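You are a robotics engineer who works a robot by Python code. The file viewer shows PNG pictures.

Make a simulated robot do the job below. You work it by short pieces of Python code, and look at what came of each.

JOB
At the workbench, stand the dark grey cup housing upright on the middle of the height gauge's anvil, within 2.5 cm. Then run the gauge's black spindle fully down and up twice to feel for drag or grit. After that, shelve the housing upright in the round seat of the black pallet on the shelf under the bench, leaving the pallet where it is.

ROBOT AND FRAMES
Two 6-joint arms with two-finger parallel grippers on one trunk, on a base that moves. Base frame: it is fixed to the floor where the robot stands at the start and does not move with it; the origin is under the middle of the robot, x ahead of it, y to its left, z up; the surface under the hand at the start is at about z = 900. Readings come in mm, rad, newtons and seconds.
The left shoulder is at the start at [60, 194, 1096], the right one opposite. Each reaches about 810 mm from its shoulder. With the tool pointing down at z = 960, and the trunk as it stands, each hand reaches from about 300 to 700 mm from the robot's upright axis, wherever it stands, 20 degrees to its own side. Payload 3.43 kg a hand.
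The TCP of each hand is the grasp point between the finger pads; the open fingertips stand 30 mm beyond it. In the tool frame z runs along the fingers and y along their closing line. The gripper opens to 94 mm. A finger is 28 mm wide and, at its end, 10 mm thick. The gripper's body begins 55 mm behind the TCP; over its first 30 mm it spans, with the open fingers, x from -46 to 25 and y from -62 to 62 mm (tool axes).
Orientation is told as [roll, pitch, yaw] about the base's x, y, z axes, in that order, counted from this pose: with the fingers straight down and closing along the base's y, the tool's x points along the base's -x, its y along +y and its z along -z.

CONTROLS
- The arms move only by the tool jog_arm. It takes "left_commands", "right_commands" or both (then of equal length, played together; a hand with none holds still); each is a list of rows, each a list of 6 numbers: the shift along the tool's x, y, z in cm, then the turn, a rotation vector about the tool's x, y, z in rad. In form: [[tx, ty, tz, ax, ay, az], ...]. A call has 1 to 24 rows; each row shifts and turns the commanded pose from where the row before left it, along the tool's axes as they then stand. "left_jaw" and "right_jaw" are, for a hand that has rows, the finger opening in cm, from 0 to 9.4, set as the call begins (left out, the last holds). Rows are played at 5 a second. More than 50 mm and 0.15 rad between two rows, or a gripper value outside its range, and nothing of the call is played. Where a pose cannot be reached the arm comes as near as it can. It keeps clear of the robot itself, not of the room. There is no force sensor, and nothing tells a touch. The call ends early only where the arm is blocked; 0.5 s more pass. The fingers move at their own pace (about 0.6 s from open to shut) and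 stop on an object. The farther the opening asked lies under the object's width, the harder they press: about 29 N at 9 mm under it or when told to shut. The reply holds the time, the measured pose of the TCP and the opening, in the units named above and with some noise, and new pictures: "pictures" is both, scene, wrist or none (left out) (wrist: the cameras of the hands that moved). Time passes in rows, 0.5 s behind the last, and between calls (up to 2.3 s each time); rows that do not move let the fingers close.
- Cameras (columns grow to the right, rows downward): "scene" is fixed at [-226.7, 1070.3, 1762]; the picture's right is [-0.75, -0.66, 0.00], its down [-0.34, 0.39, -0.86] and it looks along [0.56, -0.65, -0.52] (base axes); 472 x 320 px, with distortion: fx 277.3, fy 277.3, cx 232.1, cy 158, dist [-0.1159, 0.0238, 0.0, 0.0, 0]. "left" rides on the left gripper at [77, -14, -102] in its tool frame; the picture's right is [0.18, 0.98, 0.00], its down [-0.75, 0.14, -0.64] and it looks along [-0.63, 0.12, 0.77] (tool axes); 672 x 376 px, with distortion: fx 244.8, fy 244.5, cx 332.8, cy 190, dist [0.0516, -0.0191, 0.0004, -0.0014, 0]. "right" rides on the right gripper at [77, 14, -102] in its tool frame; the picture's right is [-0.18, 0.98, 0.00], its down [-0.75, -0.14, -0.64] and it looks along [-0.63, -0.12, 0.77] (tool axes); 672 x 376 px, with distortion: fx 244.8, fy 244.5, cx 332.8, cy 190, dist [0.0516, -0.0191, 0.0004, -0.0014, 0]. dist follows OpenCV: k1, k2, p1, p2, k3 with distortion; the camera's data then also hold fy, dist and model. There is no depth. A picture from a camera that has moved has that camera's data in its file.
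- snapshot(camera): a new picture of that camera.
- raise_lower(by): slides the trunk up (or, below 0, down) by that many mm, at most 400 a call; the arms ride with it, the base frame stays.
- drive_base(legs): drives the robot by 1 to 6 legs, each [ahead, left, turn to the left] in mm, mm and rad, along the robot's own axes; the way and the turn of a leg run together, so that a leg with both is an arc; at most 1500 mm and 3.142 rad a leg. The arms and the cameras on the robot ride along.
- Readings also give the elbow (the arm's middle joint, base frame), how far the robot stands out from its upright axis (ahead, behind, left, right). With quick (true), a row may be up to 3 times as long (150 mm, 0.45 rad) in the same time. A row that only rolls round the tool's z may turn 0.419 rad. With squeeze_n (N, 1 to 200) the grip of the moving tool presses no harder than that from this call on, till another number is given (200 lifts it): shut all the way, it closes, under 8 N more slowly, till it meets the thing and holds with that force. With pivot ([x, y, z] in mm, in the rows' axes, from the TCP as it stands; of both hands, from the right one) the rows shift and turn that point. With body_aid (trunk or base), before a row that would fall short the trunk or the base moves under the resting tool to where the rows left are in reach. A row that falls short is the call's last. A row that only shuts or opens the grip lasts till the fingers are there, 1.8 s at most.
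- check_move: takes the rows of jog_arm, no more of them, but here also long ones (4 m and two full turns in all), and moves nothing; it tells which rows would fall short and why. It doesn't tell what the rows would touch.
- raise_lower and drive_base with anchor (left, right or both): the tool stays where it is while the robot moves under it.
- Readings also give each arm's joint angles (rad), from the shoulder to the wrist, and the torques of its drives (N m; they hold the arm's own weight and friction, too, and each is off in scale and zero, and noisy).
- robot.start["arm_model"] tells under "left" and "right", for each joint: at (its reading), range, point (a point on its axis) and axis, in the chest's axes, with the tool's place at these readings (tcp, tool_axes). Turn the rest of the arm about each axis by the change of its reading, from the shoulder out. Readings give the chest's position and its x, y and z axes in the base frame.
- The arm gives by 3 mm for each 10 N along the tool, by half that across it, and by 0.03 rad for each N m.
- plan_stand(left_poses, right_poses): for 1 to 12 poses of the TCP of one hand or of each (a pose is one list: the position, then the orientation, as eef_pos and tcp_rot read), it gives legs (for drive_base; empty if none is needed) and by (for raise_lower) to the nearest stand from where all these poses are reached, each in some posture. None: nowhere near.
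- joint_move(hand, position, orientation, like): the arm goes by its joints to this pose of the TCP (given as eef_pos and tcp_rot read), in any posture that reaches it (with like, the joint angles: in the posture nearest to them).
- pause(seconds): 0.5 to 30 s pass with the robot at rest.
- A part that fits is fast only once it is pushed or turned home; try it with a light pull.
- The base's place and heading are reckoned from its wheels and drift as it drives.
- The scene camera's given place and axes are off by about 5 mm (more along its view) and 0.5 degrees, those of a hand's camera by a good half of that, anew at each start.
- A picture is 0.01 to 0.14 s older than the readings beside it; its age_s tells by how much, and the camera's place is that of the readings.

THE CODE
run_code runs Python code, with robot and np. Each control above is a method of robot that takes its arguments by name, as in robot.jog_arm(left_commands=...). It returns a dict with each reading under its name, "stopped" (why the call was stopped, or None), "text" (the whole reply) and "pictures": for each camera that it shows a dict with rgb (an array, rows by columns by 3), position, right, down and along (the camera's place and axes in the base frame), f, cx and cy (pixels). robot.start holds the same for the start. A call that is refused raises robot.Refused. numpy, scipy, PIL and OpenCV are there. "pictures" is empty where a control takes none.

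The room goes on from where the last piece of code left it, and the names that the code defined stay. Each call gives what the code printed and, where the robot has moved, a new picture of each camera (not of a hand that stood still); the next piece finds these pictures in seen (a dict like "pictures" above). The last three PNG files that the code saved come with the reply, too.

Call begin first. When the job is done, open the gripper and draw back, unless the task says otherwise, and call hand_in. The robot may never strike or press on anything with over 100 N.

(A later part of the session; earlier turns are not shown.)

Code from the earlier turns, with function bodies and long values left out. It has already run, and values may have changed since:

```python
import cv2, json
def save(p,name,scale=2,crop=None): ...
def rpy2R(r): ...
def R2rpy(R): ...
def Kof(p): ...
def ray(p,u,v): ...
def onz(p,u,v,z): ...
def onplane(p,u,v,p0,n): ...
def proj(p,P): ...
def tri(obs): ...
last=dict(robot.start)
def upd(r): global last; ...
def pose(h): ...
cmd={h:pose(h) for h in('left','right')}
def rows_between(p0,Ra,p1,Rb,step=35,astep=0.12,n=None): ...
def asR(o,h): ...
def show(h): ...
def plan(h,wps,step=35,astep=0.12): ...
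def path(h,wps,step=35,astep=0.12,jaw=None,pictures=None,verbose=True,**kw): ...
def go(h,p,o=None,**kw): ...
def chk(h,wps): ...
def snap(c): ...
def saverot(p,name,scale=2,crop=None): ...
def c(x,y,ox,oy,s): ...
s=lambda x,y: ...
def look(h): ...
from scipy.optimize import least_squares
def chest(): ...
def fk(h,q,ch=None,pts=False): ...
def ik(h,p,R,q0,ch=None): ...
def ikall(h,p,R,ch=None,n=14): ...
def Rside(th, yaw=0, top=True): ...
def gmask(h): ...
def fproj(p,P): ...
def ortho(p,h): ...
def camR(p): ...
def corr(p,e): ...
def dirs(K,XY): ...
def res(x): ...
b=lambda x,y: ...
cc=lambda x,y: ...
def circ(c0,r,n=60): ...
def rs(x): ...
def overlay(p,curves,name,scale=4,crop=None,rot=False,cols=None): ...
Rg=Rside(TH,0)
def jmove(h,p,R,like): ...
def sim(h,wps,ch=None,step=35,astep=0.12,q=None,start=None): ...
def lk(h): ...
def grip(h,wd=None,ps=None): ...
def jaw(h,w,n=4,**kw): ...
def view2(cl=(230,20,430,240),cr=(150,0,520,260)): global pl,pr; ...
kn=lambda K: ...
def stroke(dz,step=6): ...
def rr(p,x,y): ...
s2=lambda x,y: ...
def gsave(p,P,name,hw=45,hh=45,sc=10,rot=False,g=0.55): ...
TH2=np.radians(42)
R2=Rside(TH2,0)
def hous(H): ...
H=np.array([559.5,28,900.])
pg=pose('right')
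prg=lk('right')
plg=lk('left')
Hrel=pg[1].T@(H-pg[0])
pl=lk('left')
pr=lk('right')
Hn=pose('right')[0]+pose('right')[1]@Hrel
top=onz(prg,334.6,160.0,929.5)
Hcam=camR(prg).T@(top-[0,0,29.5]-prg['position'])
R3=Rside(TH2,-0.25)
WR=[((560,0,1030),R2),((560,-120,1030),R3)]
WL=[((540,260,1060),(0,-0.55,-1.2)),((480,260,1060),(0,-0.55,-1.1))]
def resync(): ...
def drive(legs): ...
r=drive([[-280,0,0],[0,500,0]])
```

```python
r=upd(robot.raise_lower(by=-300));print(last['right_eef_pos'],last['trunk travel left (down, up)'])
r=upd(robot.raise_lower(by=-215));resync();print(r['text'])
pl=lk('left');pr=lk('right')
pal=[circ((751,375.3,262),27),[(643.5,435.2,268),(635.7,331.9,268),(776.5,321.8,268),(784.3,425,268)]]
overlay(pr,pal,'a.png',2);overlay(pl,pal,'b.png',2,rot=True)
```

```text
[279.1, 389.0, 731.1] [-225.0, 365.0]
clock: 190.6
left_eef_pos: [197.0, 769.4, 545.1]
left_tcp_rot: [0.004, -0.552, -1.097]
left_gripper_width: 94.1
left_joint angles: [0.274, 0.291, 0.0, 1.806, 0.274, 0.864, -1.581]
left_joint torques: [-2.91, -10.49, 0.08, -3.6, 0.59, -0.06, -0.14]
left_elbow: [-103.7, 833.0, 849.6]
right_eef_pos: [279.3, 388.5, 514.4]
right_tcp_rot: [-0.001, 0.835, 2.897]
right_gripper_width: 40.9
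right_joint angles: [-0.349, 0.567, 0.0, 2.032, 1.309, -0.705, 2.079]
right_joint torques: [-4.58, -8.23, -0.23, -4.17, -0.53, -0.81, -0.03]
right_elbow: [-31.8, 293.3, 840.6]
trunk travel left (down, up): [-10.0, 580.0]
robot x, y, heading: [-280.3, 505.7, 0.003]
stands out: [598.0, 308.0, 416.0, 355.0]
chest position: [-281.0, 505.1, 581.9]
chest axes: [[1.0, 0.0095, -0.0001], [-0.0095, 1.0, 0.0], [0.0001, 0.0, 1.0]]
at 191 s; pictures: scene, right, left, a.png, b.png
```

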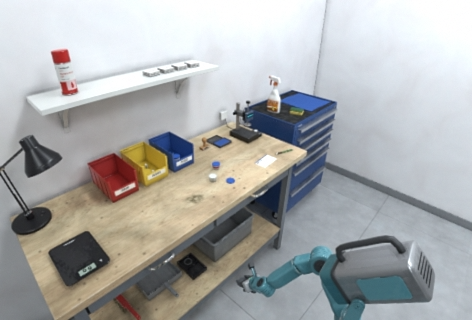

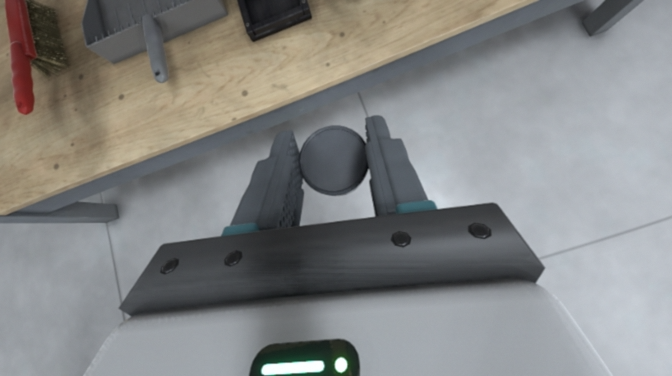

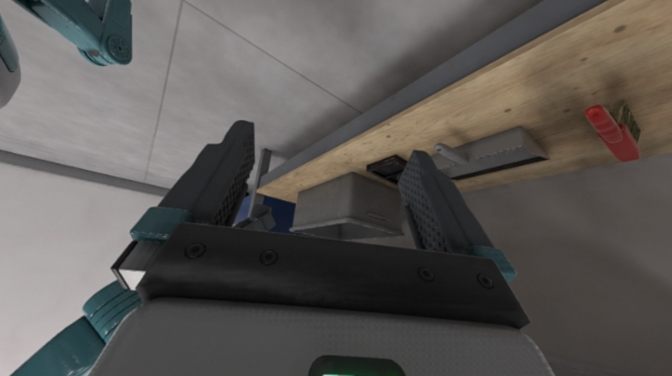

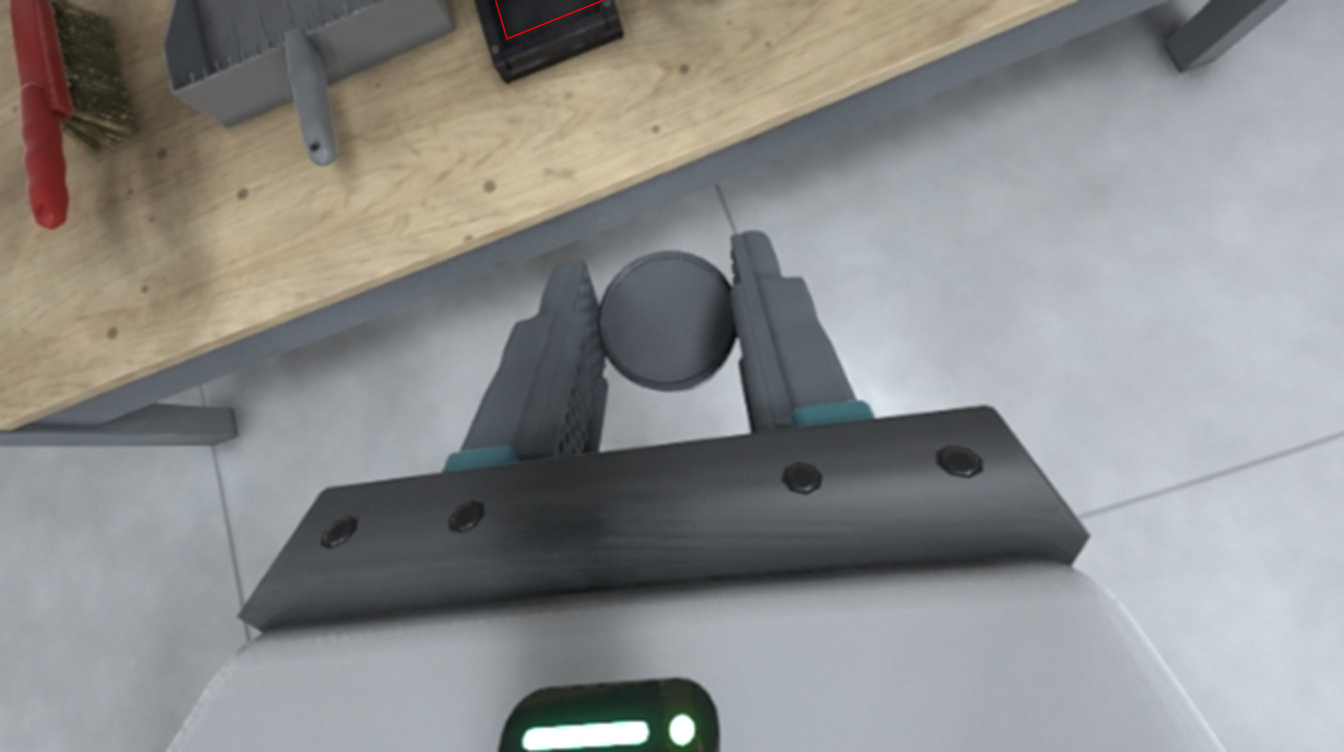

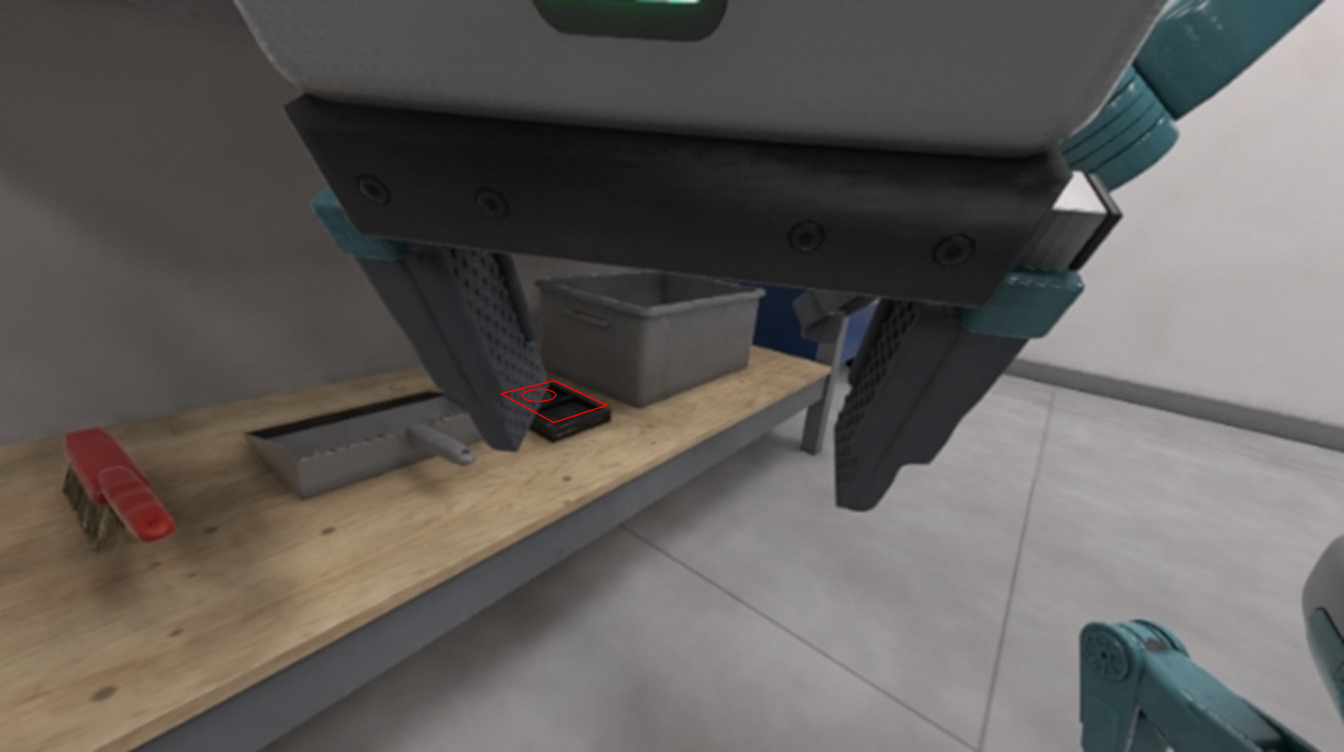

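```python
boxes={'drawers':((435,-380,725),(1100,1100,900)),'handle':((395,-100,780),(440,900,835)),'top':((415,-380,860),(1100,1100,900)),'tote':((605,-170,240),(945,270,420)),'pan':((585,465,240),(950,740,305)),'shelf':((485,-300,180),(1100,1050,243))}
def clear(h,q,ch):
    pos,R,P=fk(h,q,ch,True)
    segs=[(P[1],P[3],52),(P[3],P[5],45),(P[5],pos-85*R[:,2],45)]
    pts=[(a+(b-a)*t,r) for a,b,r in segs for t in np.linspace(0,1,12)]
    pts+=[(pos+R@np.array(v),0) for v in [(x,y,z) for x in(-46,25) for y in(-62,62) for z in(-55,-85)]+[(x,y,30) for x in(-14,14) for y in ((-57,57) if h=='left' else (-35,35))]]
    pts+=[(pos+R@np.array([77,14 if h=='right' else -14,-108]),28)]
    return {k:int(min(np.linalg.norm(p-np.clip(p,lo,hi))-r for p,r in pts)) for k,(lo,hi) in boxes.items()}
c0,Rc=chest();DX=275;ch1=(c0+[DX,0,0],Rc)
RL=rpy2R((0,-0.9,-1.05))
for h,T,R in (('right',(660,398,370),R3),('right',(700,390,350),R3),('right',(741,378,330),R3),('right',(741,378,298),R3),('left',(630,610,385),RL)):
    q,e=ik(h,np.array(T,float),R,last[h+'_joint angles'],ch1);print(h,T,np.round(q,2),round(e,1),np.round(fk(h,q,ch1,True)[2][3]),clear(h,q,ch1))
WR=[((660-DX,398,370),R3)];WL=[((630-DX,610,385),RL)]
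sim('right',WR,step=20);sim('left',WL,step=20,astep=.06)
```

```text
right (660, 398, 370) [-0.19  1.09  0.    1.55  1.1  -0.65  2.18] 0.0 [349. 326. 711.] {'drawers': 30, 'handle': 30, 'top': 110, 'tote': 74, 'pan': 50, 'shelf': 96}
right (700, 390, 350) [-0.14  1.21  0.    1.31  1.19 -0.58  2.01] 0.0 [363. 328. 673.] {'drawers': 36, 'handle': 59, 'top': 141, 'tote': 65, 'pan': 46, 'shelf': 76}
right (741, 378, 330) [-0.1   1.35  0.    1.01  1.39 -0.51  1.74] 0.0 [373. 332. 625.] {'drawers': 65, 'handle': 104, 'top': 186, 'tote': 53, 'pan': 29, 'shelf': 56}
right (741, 378, 298) [-0.08  1.44  0.    0.94  1.35 -0.5   1.78] 0.0 [375. 336. 598.] {'drawers': 88, 'handle': 131, 'top': 213, 'tote': 53, 'pan': 9, 'shelf': 24}
left (630, 610, 385) [ 0.13  1.02  0.    1.4   1.01  0.6  -2.09] 0.0 [339. 786. 698.] {'drawers': 38, 'handle': 47, 'top': 126, 'tote': 283, 'pan': 50, 'shelf': 112}
[385. 398. 370.] [-0.19  1.09  0.    1.55  1.1  -0.65  2.18] maxstep 0.07 err 0.0 elbow [ 74. 326. 711.] wrist [237. 436. 507.]
[355. 610. 385.] [ 0.13  1.02  0.    1.4   1.01  0.6  -2.09] maxstep 0.06 err 0.0 elbow [ 64. 786. 698.] wrist [275. 749. 512.]
at 191 s; pictures: none, as the robot has not moved
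```

```python
DX=260
path('right',[((690-DX,392,352),R3)],step=20)
path('left',[((620-DX,615,385),RL)],step=25,astep=.08)
r=drive([[160,0,0]])
pl=lk('left');pr=lk('right')
overlay(pr,pal,'a.png',2);overlay(pl,pal,'b.png',2,rot=True)
print(last['right_elbow'],last['left_elbow'])
```

```text
right pos [431.0, 393.8, 352.4] rot [-0.001, 0.835, 2.897] w 40.9 | cmd [430. 392. 352.] t 193.4
left pos [360.8, 616.1, 381.8] rot [-0.002, -0.9, -1.049] w 94.1 | cmd [360. 615. 385.] t 196.4
[-115.9, 510.2, 0.013] [750.0, 312.0, 355.0, 356.0] [594.7, 397.6, 352.2] 40.9 199.7
[252.3, 333.8, 668.4] [225.8, 790.6, 691.8]
at 200 s; pictures: scene, right, left, a.png, b.png
```

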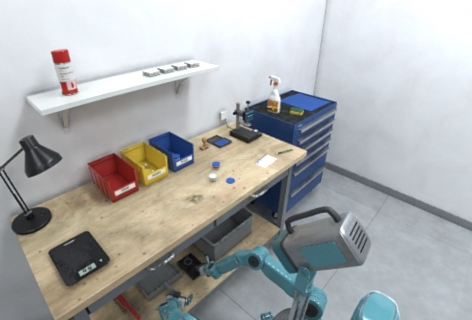

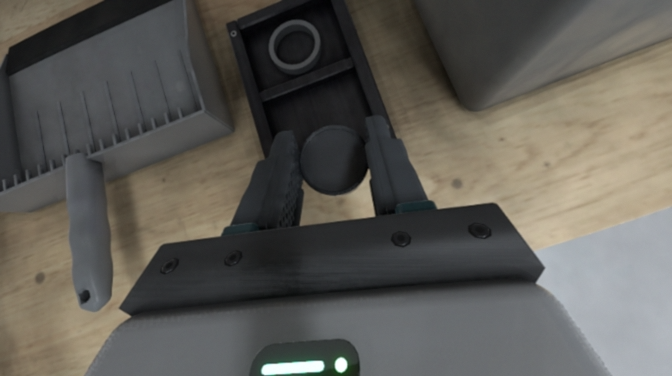

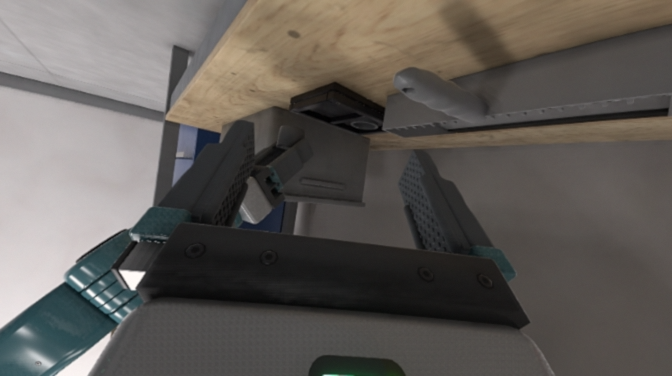

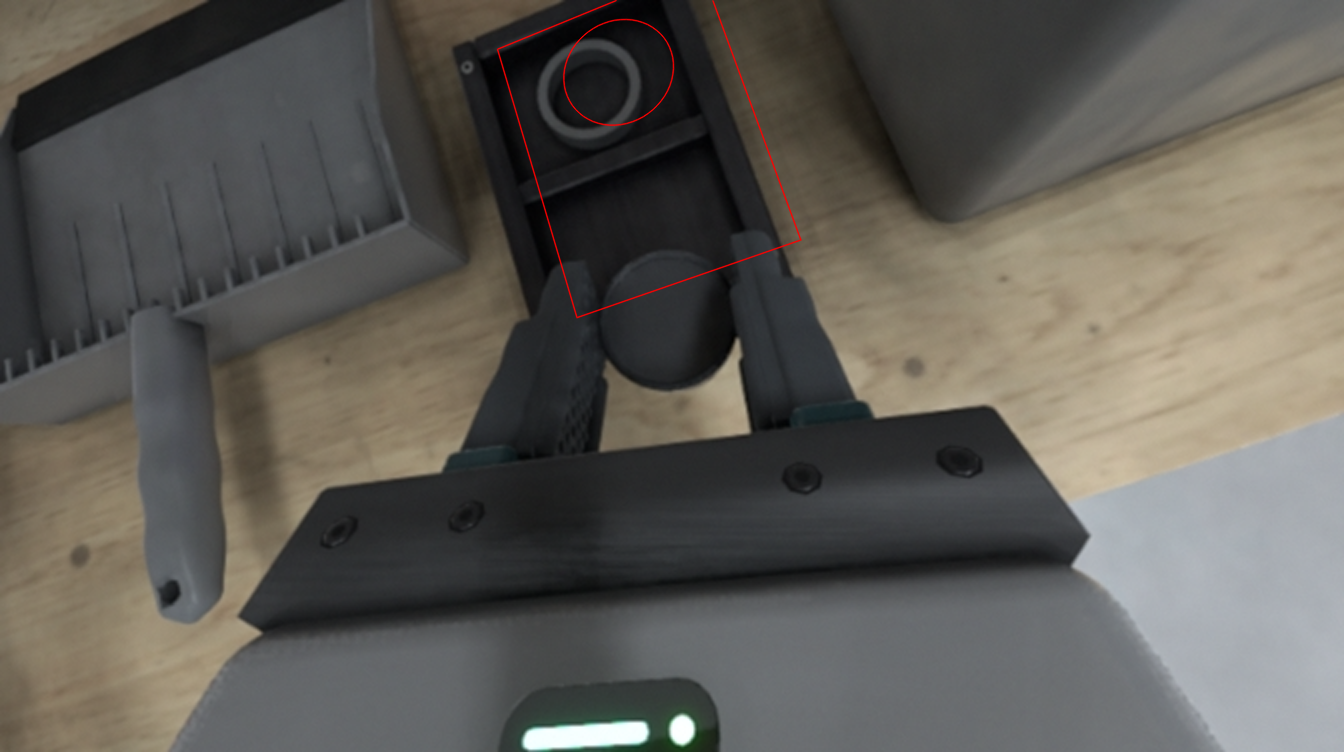

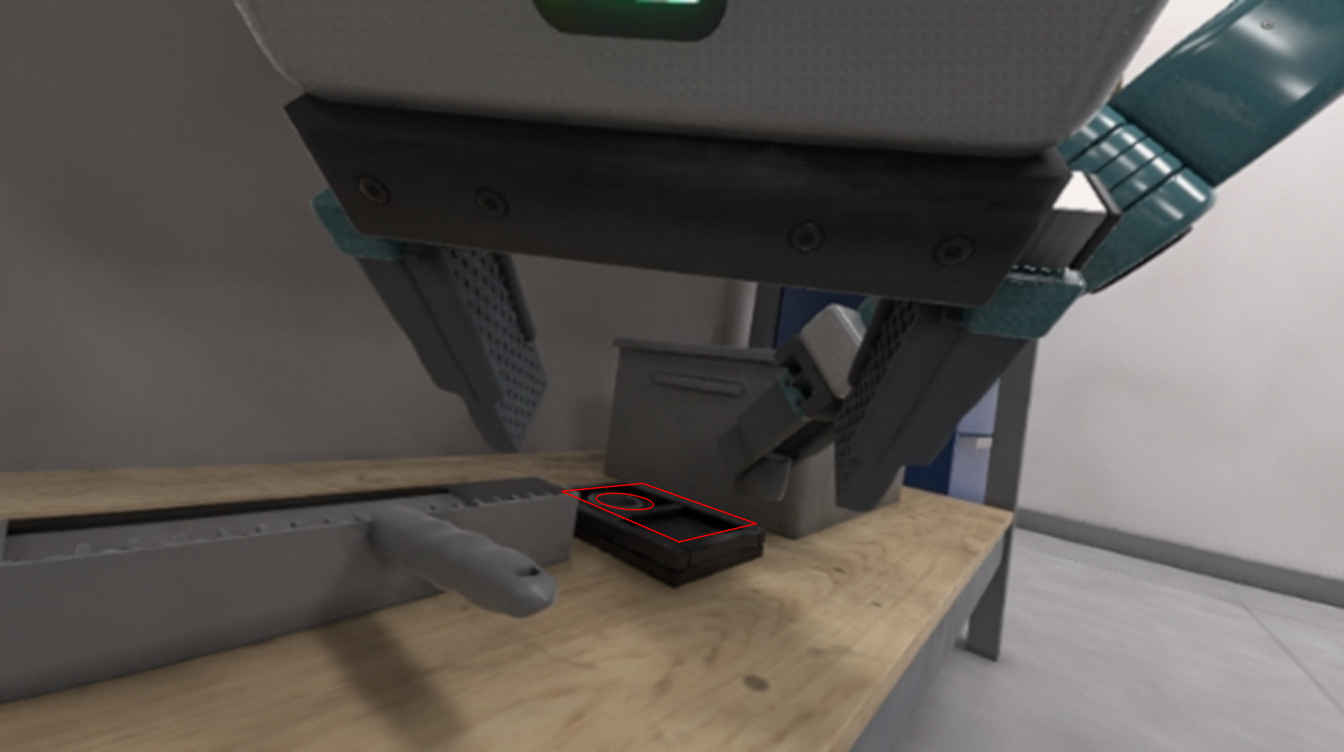

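```python
go('left',cmd['left'][0]+[-45,-10,-5],None,step=20)
r=drive([[90,0,0]])
print(last['right_elbow'],last['left_elbow'],last['right_tcp_rot'])
c0,Rc=chest()
for h in('left','right'): print(clear(h,last[h+'_joint angles'],(c0,Rc)))
upd(robot.pause(seconds=1))
pl=lk('left');pr=lk('right')
SV=[pr]
fr=gsave(pr,(745,390,260),'a.png',60,60,8,False,0.5)
fl=gsave(pl,(730,390,275),'b.png',70,50,8,True,0.5)
```

```text
left pos [478.3, 612.7, 377.4] rot [0.001, -0.901, -1.047] w 94.1 | cmd [477.4 612.2 378.3] t 200.7
[-27.1, 506.2, 0.008] [749.0, 309.0, 356.0, 356.0] [685.9, 399.5, 352.6] 40.9 203.2
[341.9, 335.3, 669.5] [303.9, 801.9, 717.9] [-0.001, 0.836, 2.892]
{'drawers': 58, 'handle': 57, 'top': 128, 'tote': 294, 'pan': 43, 'shelf': 105}
{'drawers': 55, 'handle': 70, 'top': 151, 'tote': 74, 'pan': 39, 'shelf': 78}
at 204 s; pictures: scene, right, left, a.png, b.png
```

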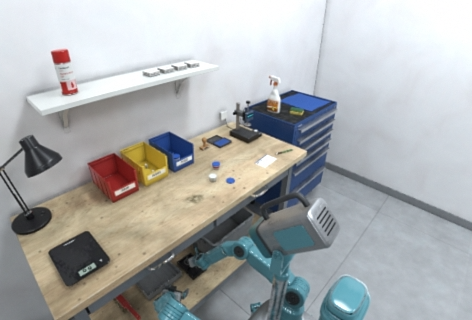

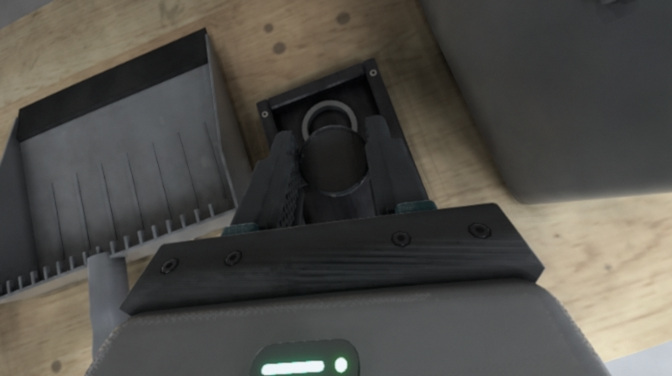

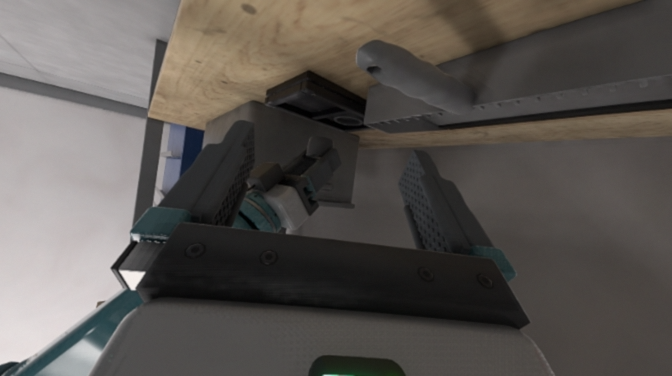

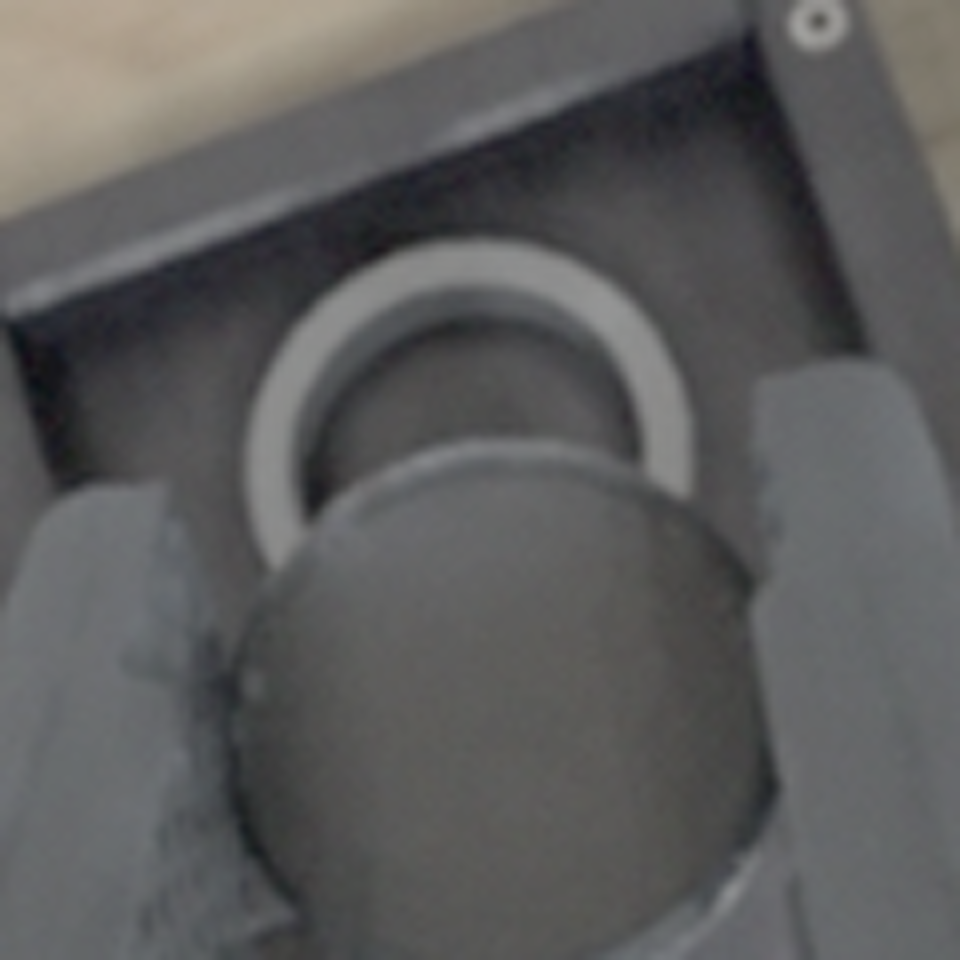

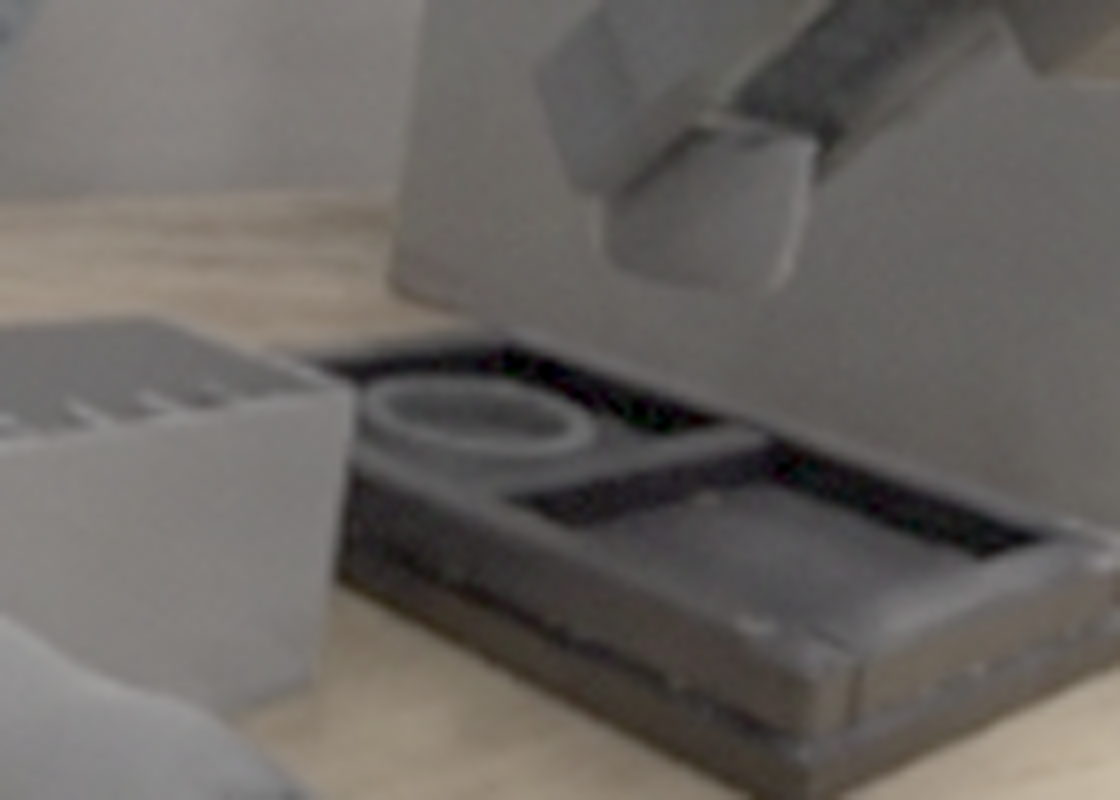

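```python
print(onz(*fr(470,455),262))
for T in ((655,403,335),(665,365,335),(665,435,335),(675,403,325)):
    go('right',T,R3,step=12,verbose=False);upd(robot.pause(seconds=1));SV.append(lk('right'));print(last['right_eef_pos'],last['right_elbow'])
ims=[]
for p in SV[1:]:
    uv=fproj(p,np.array([[742,388,262.]]))[0].astype(int);im=p['rgb'][uv[1]-50:uv[1]+50,uv[0]-50:uv[0]+50];ims.append((255*(im/255.)**.5).astype(np.uint8))
save(np.vstack([np.hstack(ims[:2]),np.hstack(ims[2:])]),'a.png',5)
```

```text
[748.1   390.318 262.   ]
[654.2, 404.0, 334.9] [340.8, 336.4, 678.6]
[666.0, 364.8, 334.7] [342.3, 309.4, 677.1]
[663.8, 434.2, 335.3] [342.3, 357.9, 664.4]
[674.4, 402.2, 323.9] [346.1, 340.4, 654.4]
at 213 s; pictures: scene, right, a.png
```

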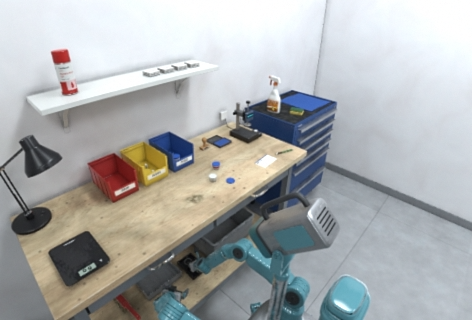

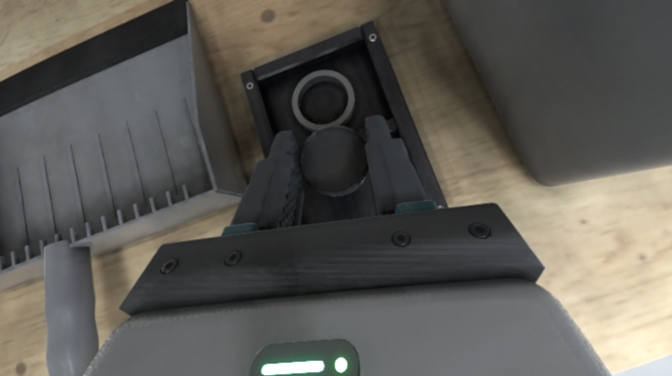

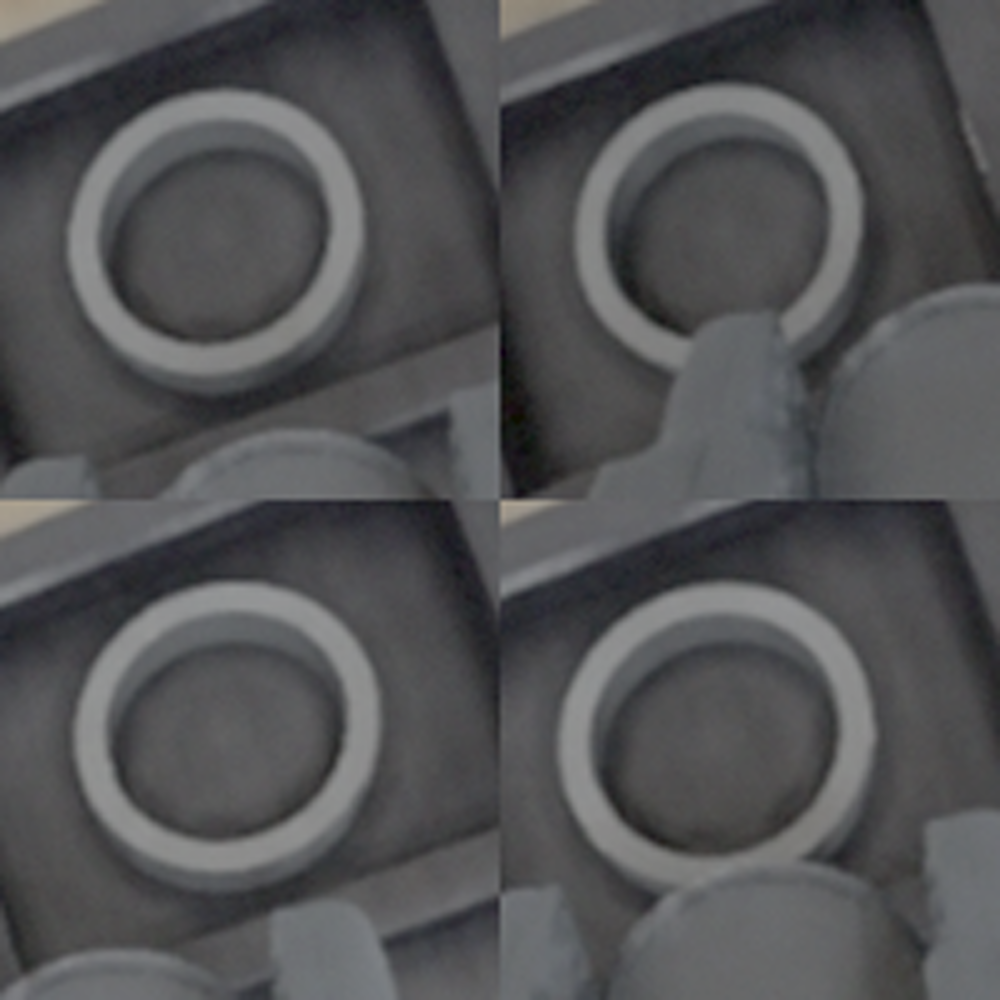

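```python
from scipy.ndimage import map_coordinates, gaussian_filter
def ringedges(p,c0,z=262,excl=True):
    g=gaussian_filter(p['rgb'].astype(float).mean(2),0.6);rr_=np.arange(14,31,0.1);out=[]
    for a in np.linspace(0,2*np.pi,72,endpoint=False):
        P=np.c_[c0[0]+rr_*np.cos(a),c0[1]+rr_*np.sin(a),np.full(len(rr_),z)];uv=fproj(p,P)
        if excl and (((uv[:,1]>122)&(uv[:,0]>265)&(uv[:,0]<400))|((uv[:,1]>112)&(uv[:,0]>360)&(uv[:,0]<395))).any(): continue
        pr_=map_coordinates(g,[uv[:,1],uv[:,0]],order=3);d=np.gradient(pr_)
        i=np.argmax(np.where((rr_>17.3)&(rr_<22),d,-9));o=np.argmin(np.where((rr_>23)&(rr_<28),d,9))
        out+=[(0,*uv[i]),(1,*uv[o])]
    return np.array(out)
def fitring(ps,c0,fixz=None):
    E=[ringedges(p,c0) for p in ps]
    RY=[np.array([ray(p,u,v)[1] for _,u,v in e]) for p,e in zip(ps,E)]
    def f(x):
        z=x[2] if fixz is None else fixz;out=[]
        for p,e,d in zip(ps,E,RY):
            P=p['position']+d*((z-p['position'][2])/d[:,2])[:,None]
            out.append(np.hypot(P[:,0]-x[0],P[:,1]-x[1])-np.where(e[:,0]==0,x[3],x[4]))
        return np.r_[np.concatenate(out),(x[2]-262)*1e-3]
    s_=least_squares(f,[c0[0],c0[1],262,19.5,25],loss='soft_l1',f_scale=.3);return s_.x,np.median(np.abs(s_.fun))
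c0=[748,390.3]
for it in range(2):
    x_,e=fitring(SV,c0);c0=x_[:2];print(x_,e)
for p in SV: print(fitring([p],c0,x_[2]))
print('with left',tri([fl(478,415)]+[(p,*fproj(p,x_[None,:3])[0]) for p in SV]))
p=SV[1];print('floor depth probe',[ (z,np.hypot(*(onz(p,*(fproj(p,np.array([[742,388,262.]]))[0].astype(int)-50+np.array(c(228,148,0,0,5))),z)-x_[:3])[:2])) for z in (248,250,252,254,256)])
```

```text
[746.916 392.02  265.81   19.947  25.206] 0.3898362382885381
[746.403 392.306 266.38   19.85   25.151] 0.3832261219127737
(array([745.572, 391.574, 262.   ,  20.474,  26.108]), np.float64(0.11781267065533285))
(array([746.183, 392.732, 262.   ,  19.745,  24.993]), np.float64(0.11294977344459411))
(array([745.976, 391.964, 262.   ,  19.599,  25.389]), np.float64(0.38857704159416784))
(array([746.156, 391.971, 262.   ,  19.799,  25.142]), np.float64(0.18484746061129442))
(array([745.846, 393.098, 262.   ,  19.987,  25.162]), np.float64(0.12077202638609563))
with left (array([746.924, 392.271, 265.302]), [0.4, 0.1, 0.1, 0.2, 0.2, 0.1])
floor depth probe [(248, np.float64(26.832122527156248)), (250, np.float64(25.477007690574467)), (252, np.float64(24.12620978203014)), (254, np.float64(22.780496747330716)), (256, np.float64(21.44082604965211))]
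at 213 s; pictures: none, as the robot has not moved
```

```python
RC=np.array([746.3,392.3,265.5])
def blob(p,uv0,w=7):
    u,v=np.round(uv0).astype(int);g=p['rgb'][v-w:v+w+1,u-w:u+w+1].astype(float).mean(2)
    yy,xx=np.mgrid[-w:w+1,-w:w+1]
    big=cv2.resize(g,None,fx=8,fy=8,interpolation=cv2.INTER_CUBIC).astype(np.float32)
    Y,X=np.mgrid[-40:41,-40:41]/8.;r=np.hypot(X,Y);t=np.exp(-(r-2.7)**2/1.6).astype(np.float32)
    m=cv2.matchTemplate(big,t,cv2.TM_CCOEFF_NORMED);_,mx,_,(a,b_)=cv2.minMaxLoc(m)
    return np.array([u-w+(a+40+.5)/8-.5,v-w+(b_+40+.5)/8-.5]),mx
p=SV[-1];sc0=[onz(p,249.5,86,272),onz(p,372.5,37.5,272)]
rel=[]
for p in SV:
    xr,_=fitring([p],RC[:2],265.5);row=[]
    for s0 in sc0:
        uv,mx=blob(p,fproj(p,s0[None])[0],8);row.append(onz(p,*uv,272)[:2]-xr[:2]);print(round(mx,2),end=' ')
    rel.append(row);print(xr[:2],np.array(row).ravel())
rel=np.median(np.array(rel),0)
def hbot(p): return p['position']+camR(p)@Hcam
offs=np.mean([hbot(p)-p['cmd'][0] for p in SV[1:]],0);print('offset',offs)
Th=RC+[0,0,12]-offs
path('right',[(Th+[-25,6,8],R3),(Th,R3)],step=10)
def hover():
    global pl,pr
    upd(robot.pause(seconds=1));pr=lk('right');pl=lk('left')
    est=[]
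    for s0,rl in zip(sc0,rel):
        uv,mx=blob(pr,fproj(pr,s0[None])[0],8);est.append(onz(pr,*uv,272)[:2]-rl);print('screw',uv,round(mx,2),est[-1])
    hb=hbot(pr);ring=np.mean(est,0);print('housing bottom',hb,'ring',ring,'err',ring-hb[:2],'torq',last['right_joint torques'],last['right_eef_pos'])
    cu=hous(hb)+[circ(RC,19.9),circ(RC,25.2)];co=[(255,0,0)]*2+[(0,255,0)]*2
    for p,n,hw,sc,rot in((pr,'a.png',90,5,False),(pl,'b.png',45,10,True)):
        q=dict(p);q['rgb']=(255*(p['rgb']/255.)**.5).astype(np.uint8);uv=fproj(p,(RC+[0,0,10])[None])[0].astype(int)
        overlay(q,cu,n,sc,(uv[0]-hw,uv[1]-hw,uv[0]+hw,uv[1]+hw),rot,co)
    return ring-hb[:2]
err=hover()
```

```text
0.81 0.91 [745.764 391.661] [ 34.102  49.227  27.784 -54.411]
0.88 0.91 [746.668 392.701] [ 32.274  49.576  26.081 -52.734]
0.85 0.94 [746.213 392.173] [ 33.871  48.961  27.563 -53.701]
0.91 0.95 [746.61  391.825] [ 32.95   50.115  26.761 -53.133]
0.96 0.91 [746.304 393.082] [ 32.55   49.629  26.    -52.834]
offset [  9.499  -2.596 -43.879]
right pos [736.3, 395.7, 320.8] rot [0.0, 0.837, 2.892] w 40.9 | cmd [736.801 394.896 321.379] t 214.7
screw [263.688 157.062] 0.84 [747.053 391.988]
screw [394.812 109.438] 0.93 [747.011 392.514]
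housing bottom [746.783 391.831 276.746] ring [747.032 392.251] err [0.249 0.42 ] torq [-7.58, -14.73, -0.01, -4.62, -0.44, 0.05, -0.02] [736.2, 395.7, 320.7]
at 216 s; pictures: scene, right, a.png, b.png
```

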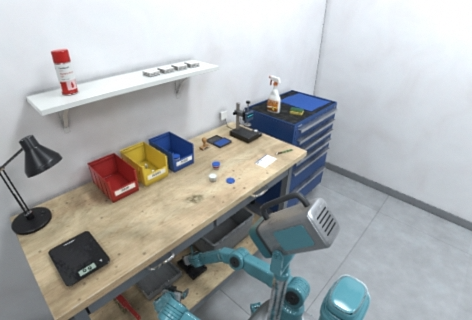

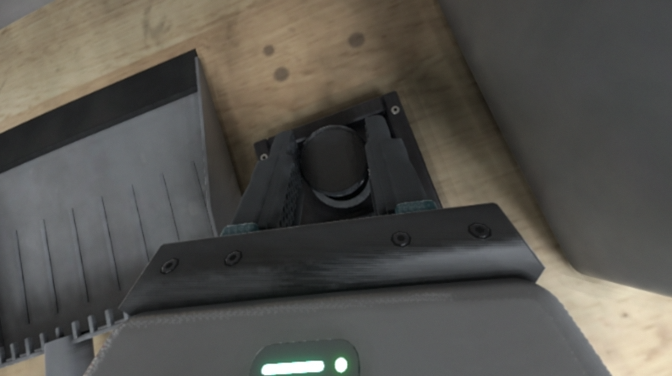

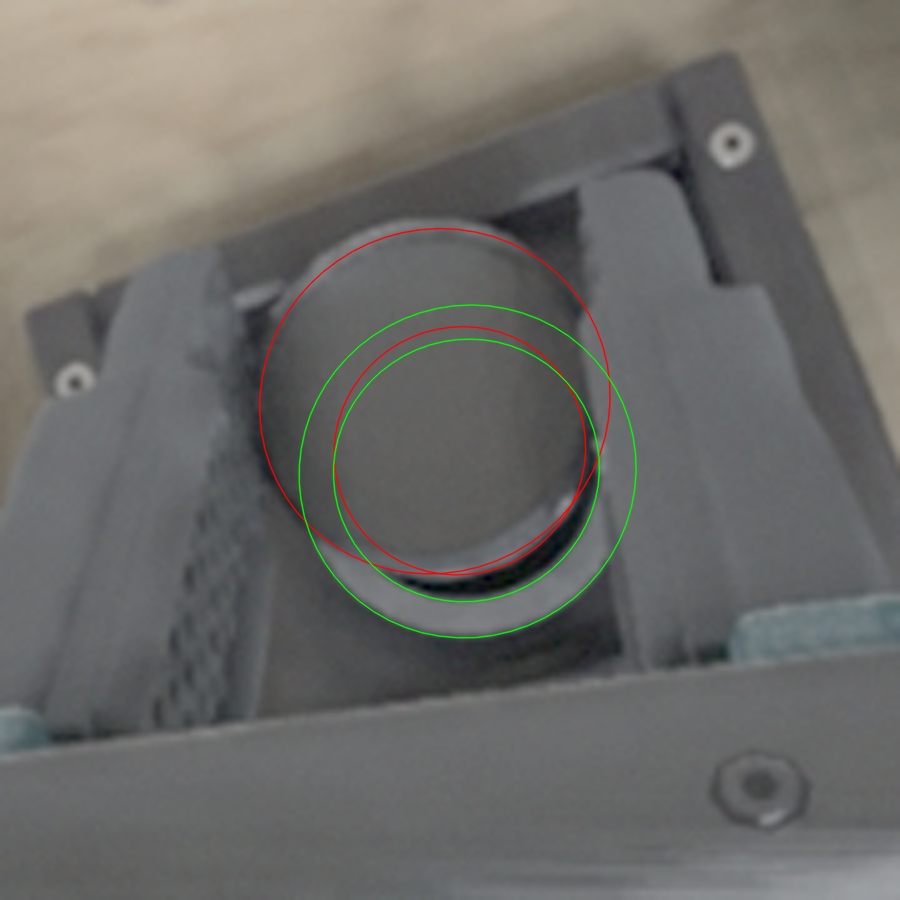

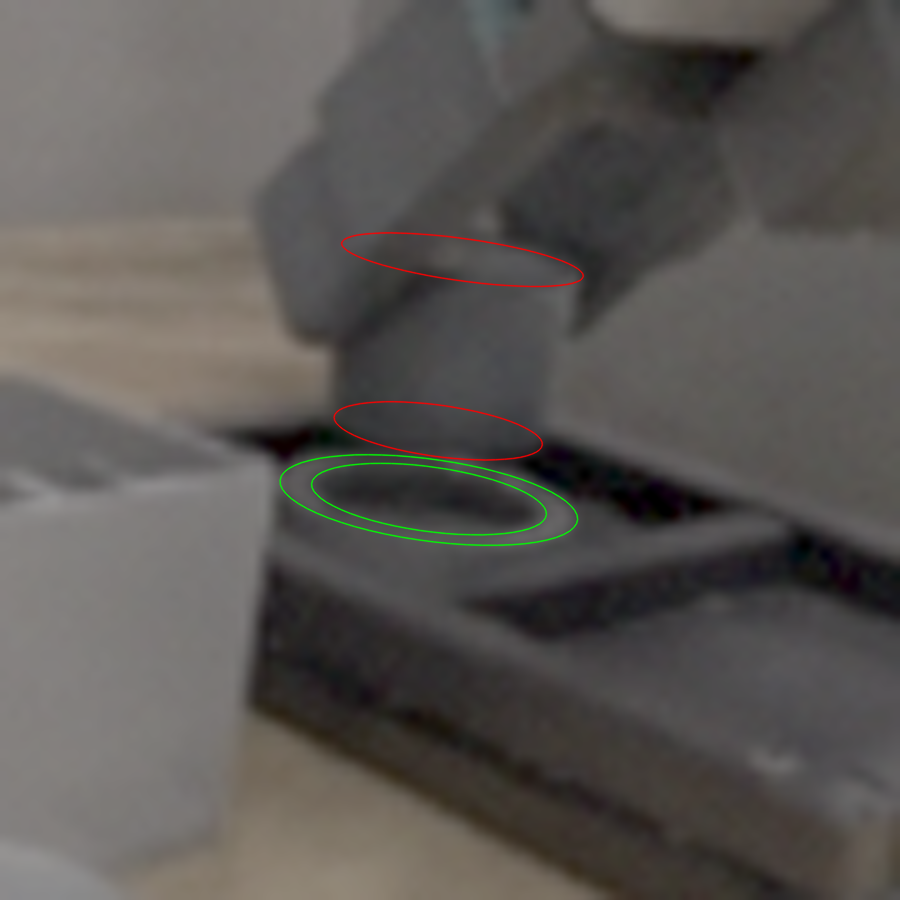

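```python
T0=Th+[0,0.3,0]
def settle(n=3):
    ts=[]
    for i in range(n): upd(robot.pause(seconds=0.5));ts.append(last['right_joint torques'])
    return np.mean(ts,0)
go('right',T0+[0,0,-8],R3,step=3,verbose=False);t0=settle();print(-8,last['right_eef_pos'],t0)
for dz in (-11,-13.5,-16,-18,-19.5,-21,-22.5):
    go('right',T0+[0,0,dz],R3,step=3,verbose=False);t=settle(2);print(dz,round(T0[2]+dz,1),last['right_eef_pos'],np.round(t-t0,2))
    if t[1]-t0[1]>1.8: break
err=hover()
```

```text
-8 [737.5, 394.7, 313.7] [ -7.663 -14.21   -0.307  -4.72   -0.38   -0.003   0.   ]
-11 310.4 [736.6, 395.1, 310.7] [-0.19 -0.33 -0.09  0.05  0.01  0.   -0.04]
-13.5 307.9 [737.1, 394.0, 308.6] [ 0.06 -0.3   0.06 -0.1  -0.05 -0.04 -0.03]
-16 305.4 [737.1, 395.1, 304.7] [-0.06 -0.16  0.01 -0.37 -0.02  0.03 -0.05]
-18 303.4 [735.5, 395.5, 301.7] [ 0.01 -0.02 -0.02 -0.18 -0.02  0.01  0.  ]
-19.5 301.9 [737.0, 395.7, 301.1] [ 0.69  0.82 -0.09  0.9   0.08  0.03 -0.01]
-21 300.4 [737.1, 395.8, 301.1] [1.18 2.14 0.14 1.02 0.17 0.14 0.01]
screw [252.562 150.812] 0.91 [747.271 392.56 ]
screw [399.188  96.812] 0.82 [747.093 392.794]
housing bottom [747.66  392.532 257.887] ring [747.182 392.677] err [-0.478  0.145] torq [-6.81, -12.05, 0.14, -3.62, -0.21, 0.09, -0.01] [737.2, 395.8, 301.1]
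at 228 s; pictures: scene, right, a.png, b.png
```

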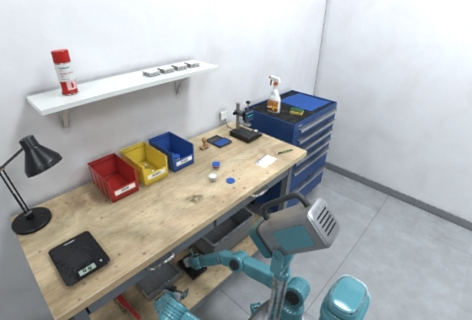

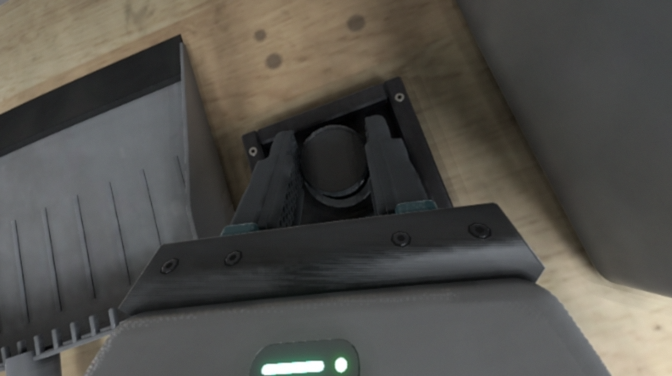

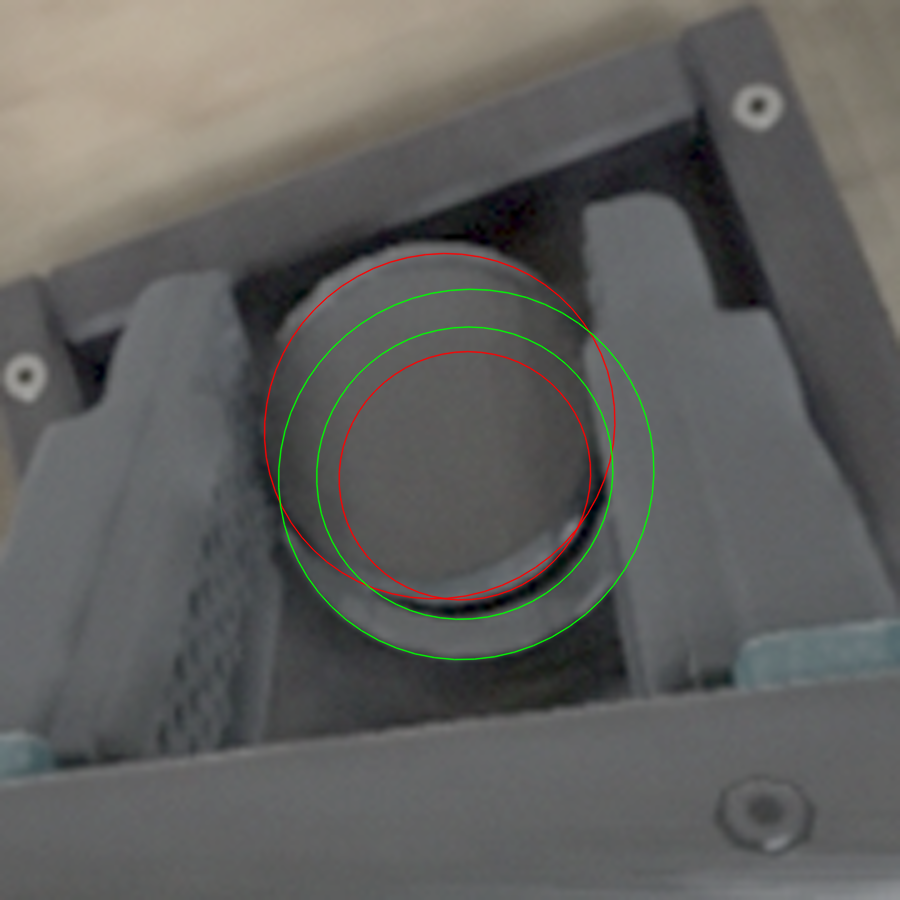

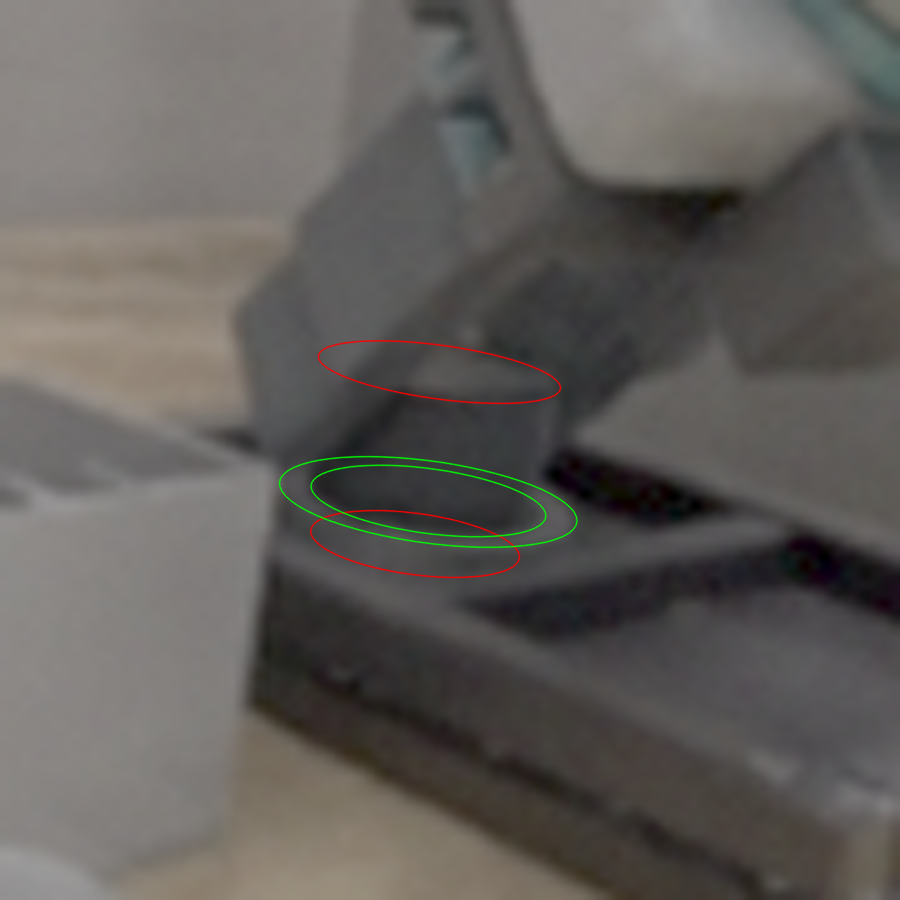

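```python
go('right',T0+[0,0,-19.7],R3,verbose=False)
jaw('right',5.3,n=4)
path('right',[(T0+[-3,1,12],R3)],step=8)
path('right',[((680,403,345),R3)],step=15,jaw=6.5)
upd(robot.pause(seconds=1));pr=lk('right');pl=lk('left')
HF=np.array([746.5,392.4,257.7])
cu=hous(HF)[1:]+[circ(RC,25.2)];co=[(255,0,0),(0,255,0)]
for p,n,hw,sc,rot in((pr,'a.png',75,6,False),(pl,'b.png',45,10,True)):
    q=dict(p);q['rgb']=(255*(p['rgb']/255.)**.5).astype(np.uint8);uv=fproj(p,(RC+[0,0,10])[None])[0].astype(int)
    overlay(q,cu,n,sc,(uv[0]-hw,uv[1]-hw,uv[0]+hw,uv[1]+hw),rot,co)
for s0,rl in zip(sc0,rel):
    uv,mx=blob(pr,fproj(pr,s0[None])[0],8);print(round(mx,2),onz(pr,*uv,272)[:2]-rl)
_=gsave(pl,RC+[0,0,10],'c.png',45,45,8,True,0.5)
```

```text
right pos [736.4, 393.4, 301.5] rot [0.001, 0.838, 2.895] w 52.9 | cmd [736.801 395.196 301.679] t 229.6
right pos [733.6, 396.5, 332.3] rot [-0.001, 0.838, 2.895] w 52.9 | cmd [733.801 396.196 333.379] t 230.9
right pos [680.4, 403.0, 345.2] rot [-0.001, 0.84, 2.894] w 64.8 | cmd [680. 403. 345.] t 232.1
0.85 [746.432 393.21 ]
0.93 [746.398 392.989]
at 233 s; pictures: scene, right, a.png, b.png, c.png
```

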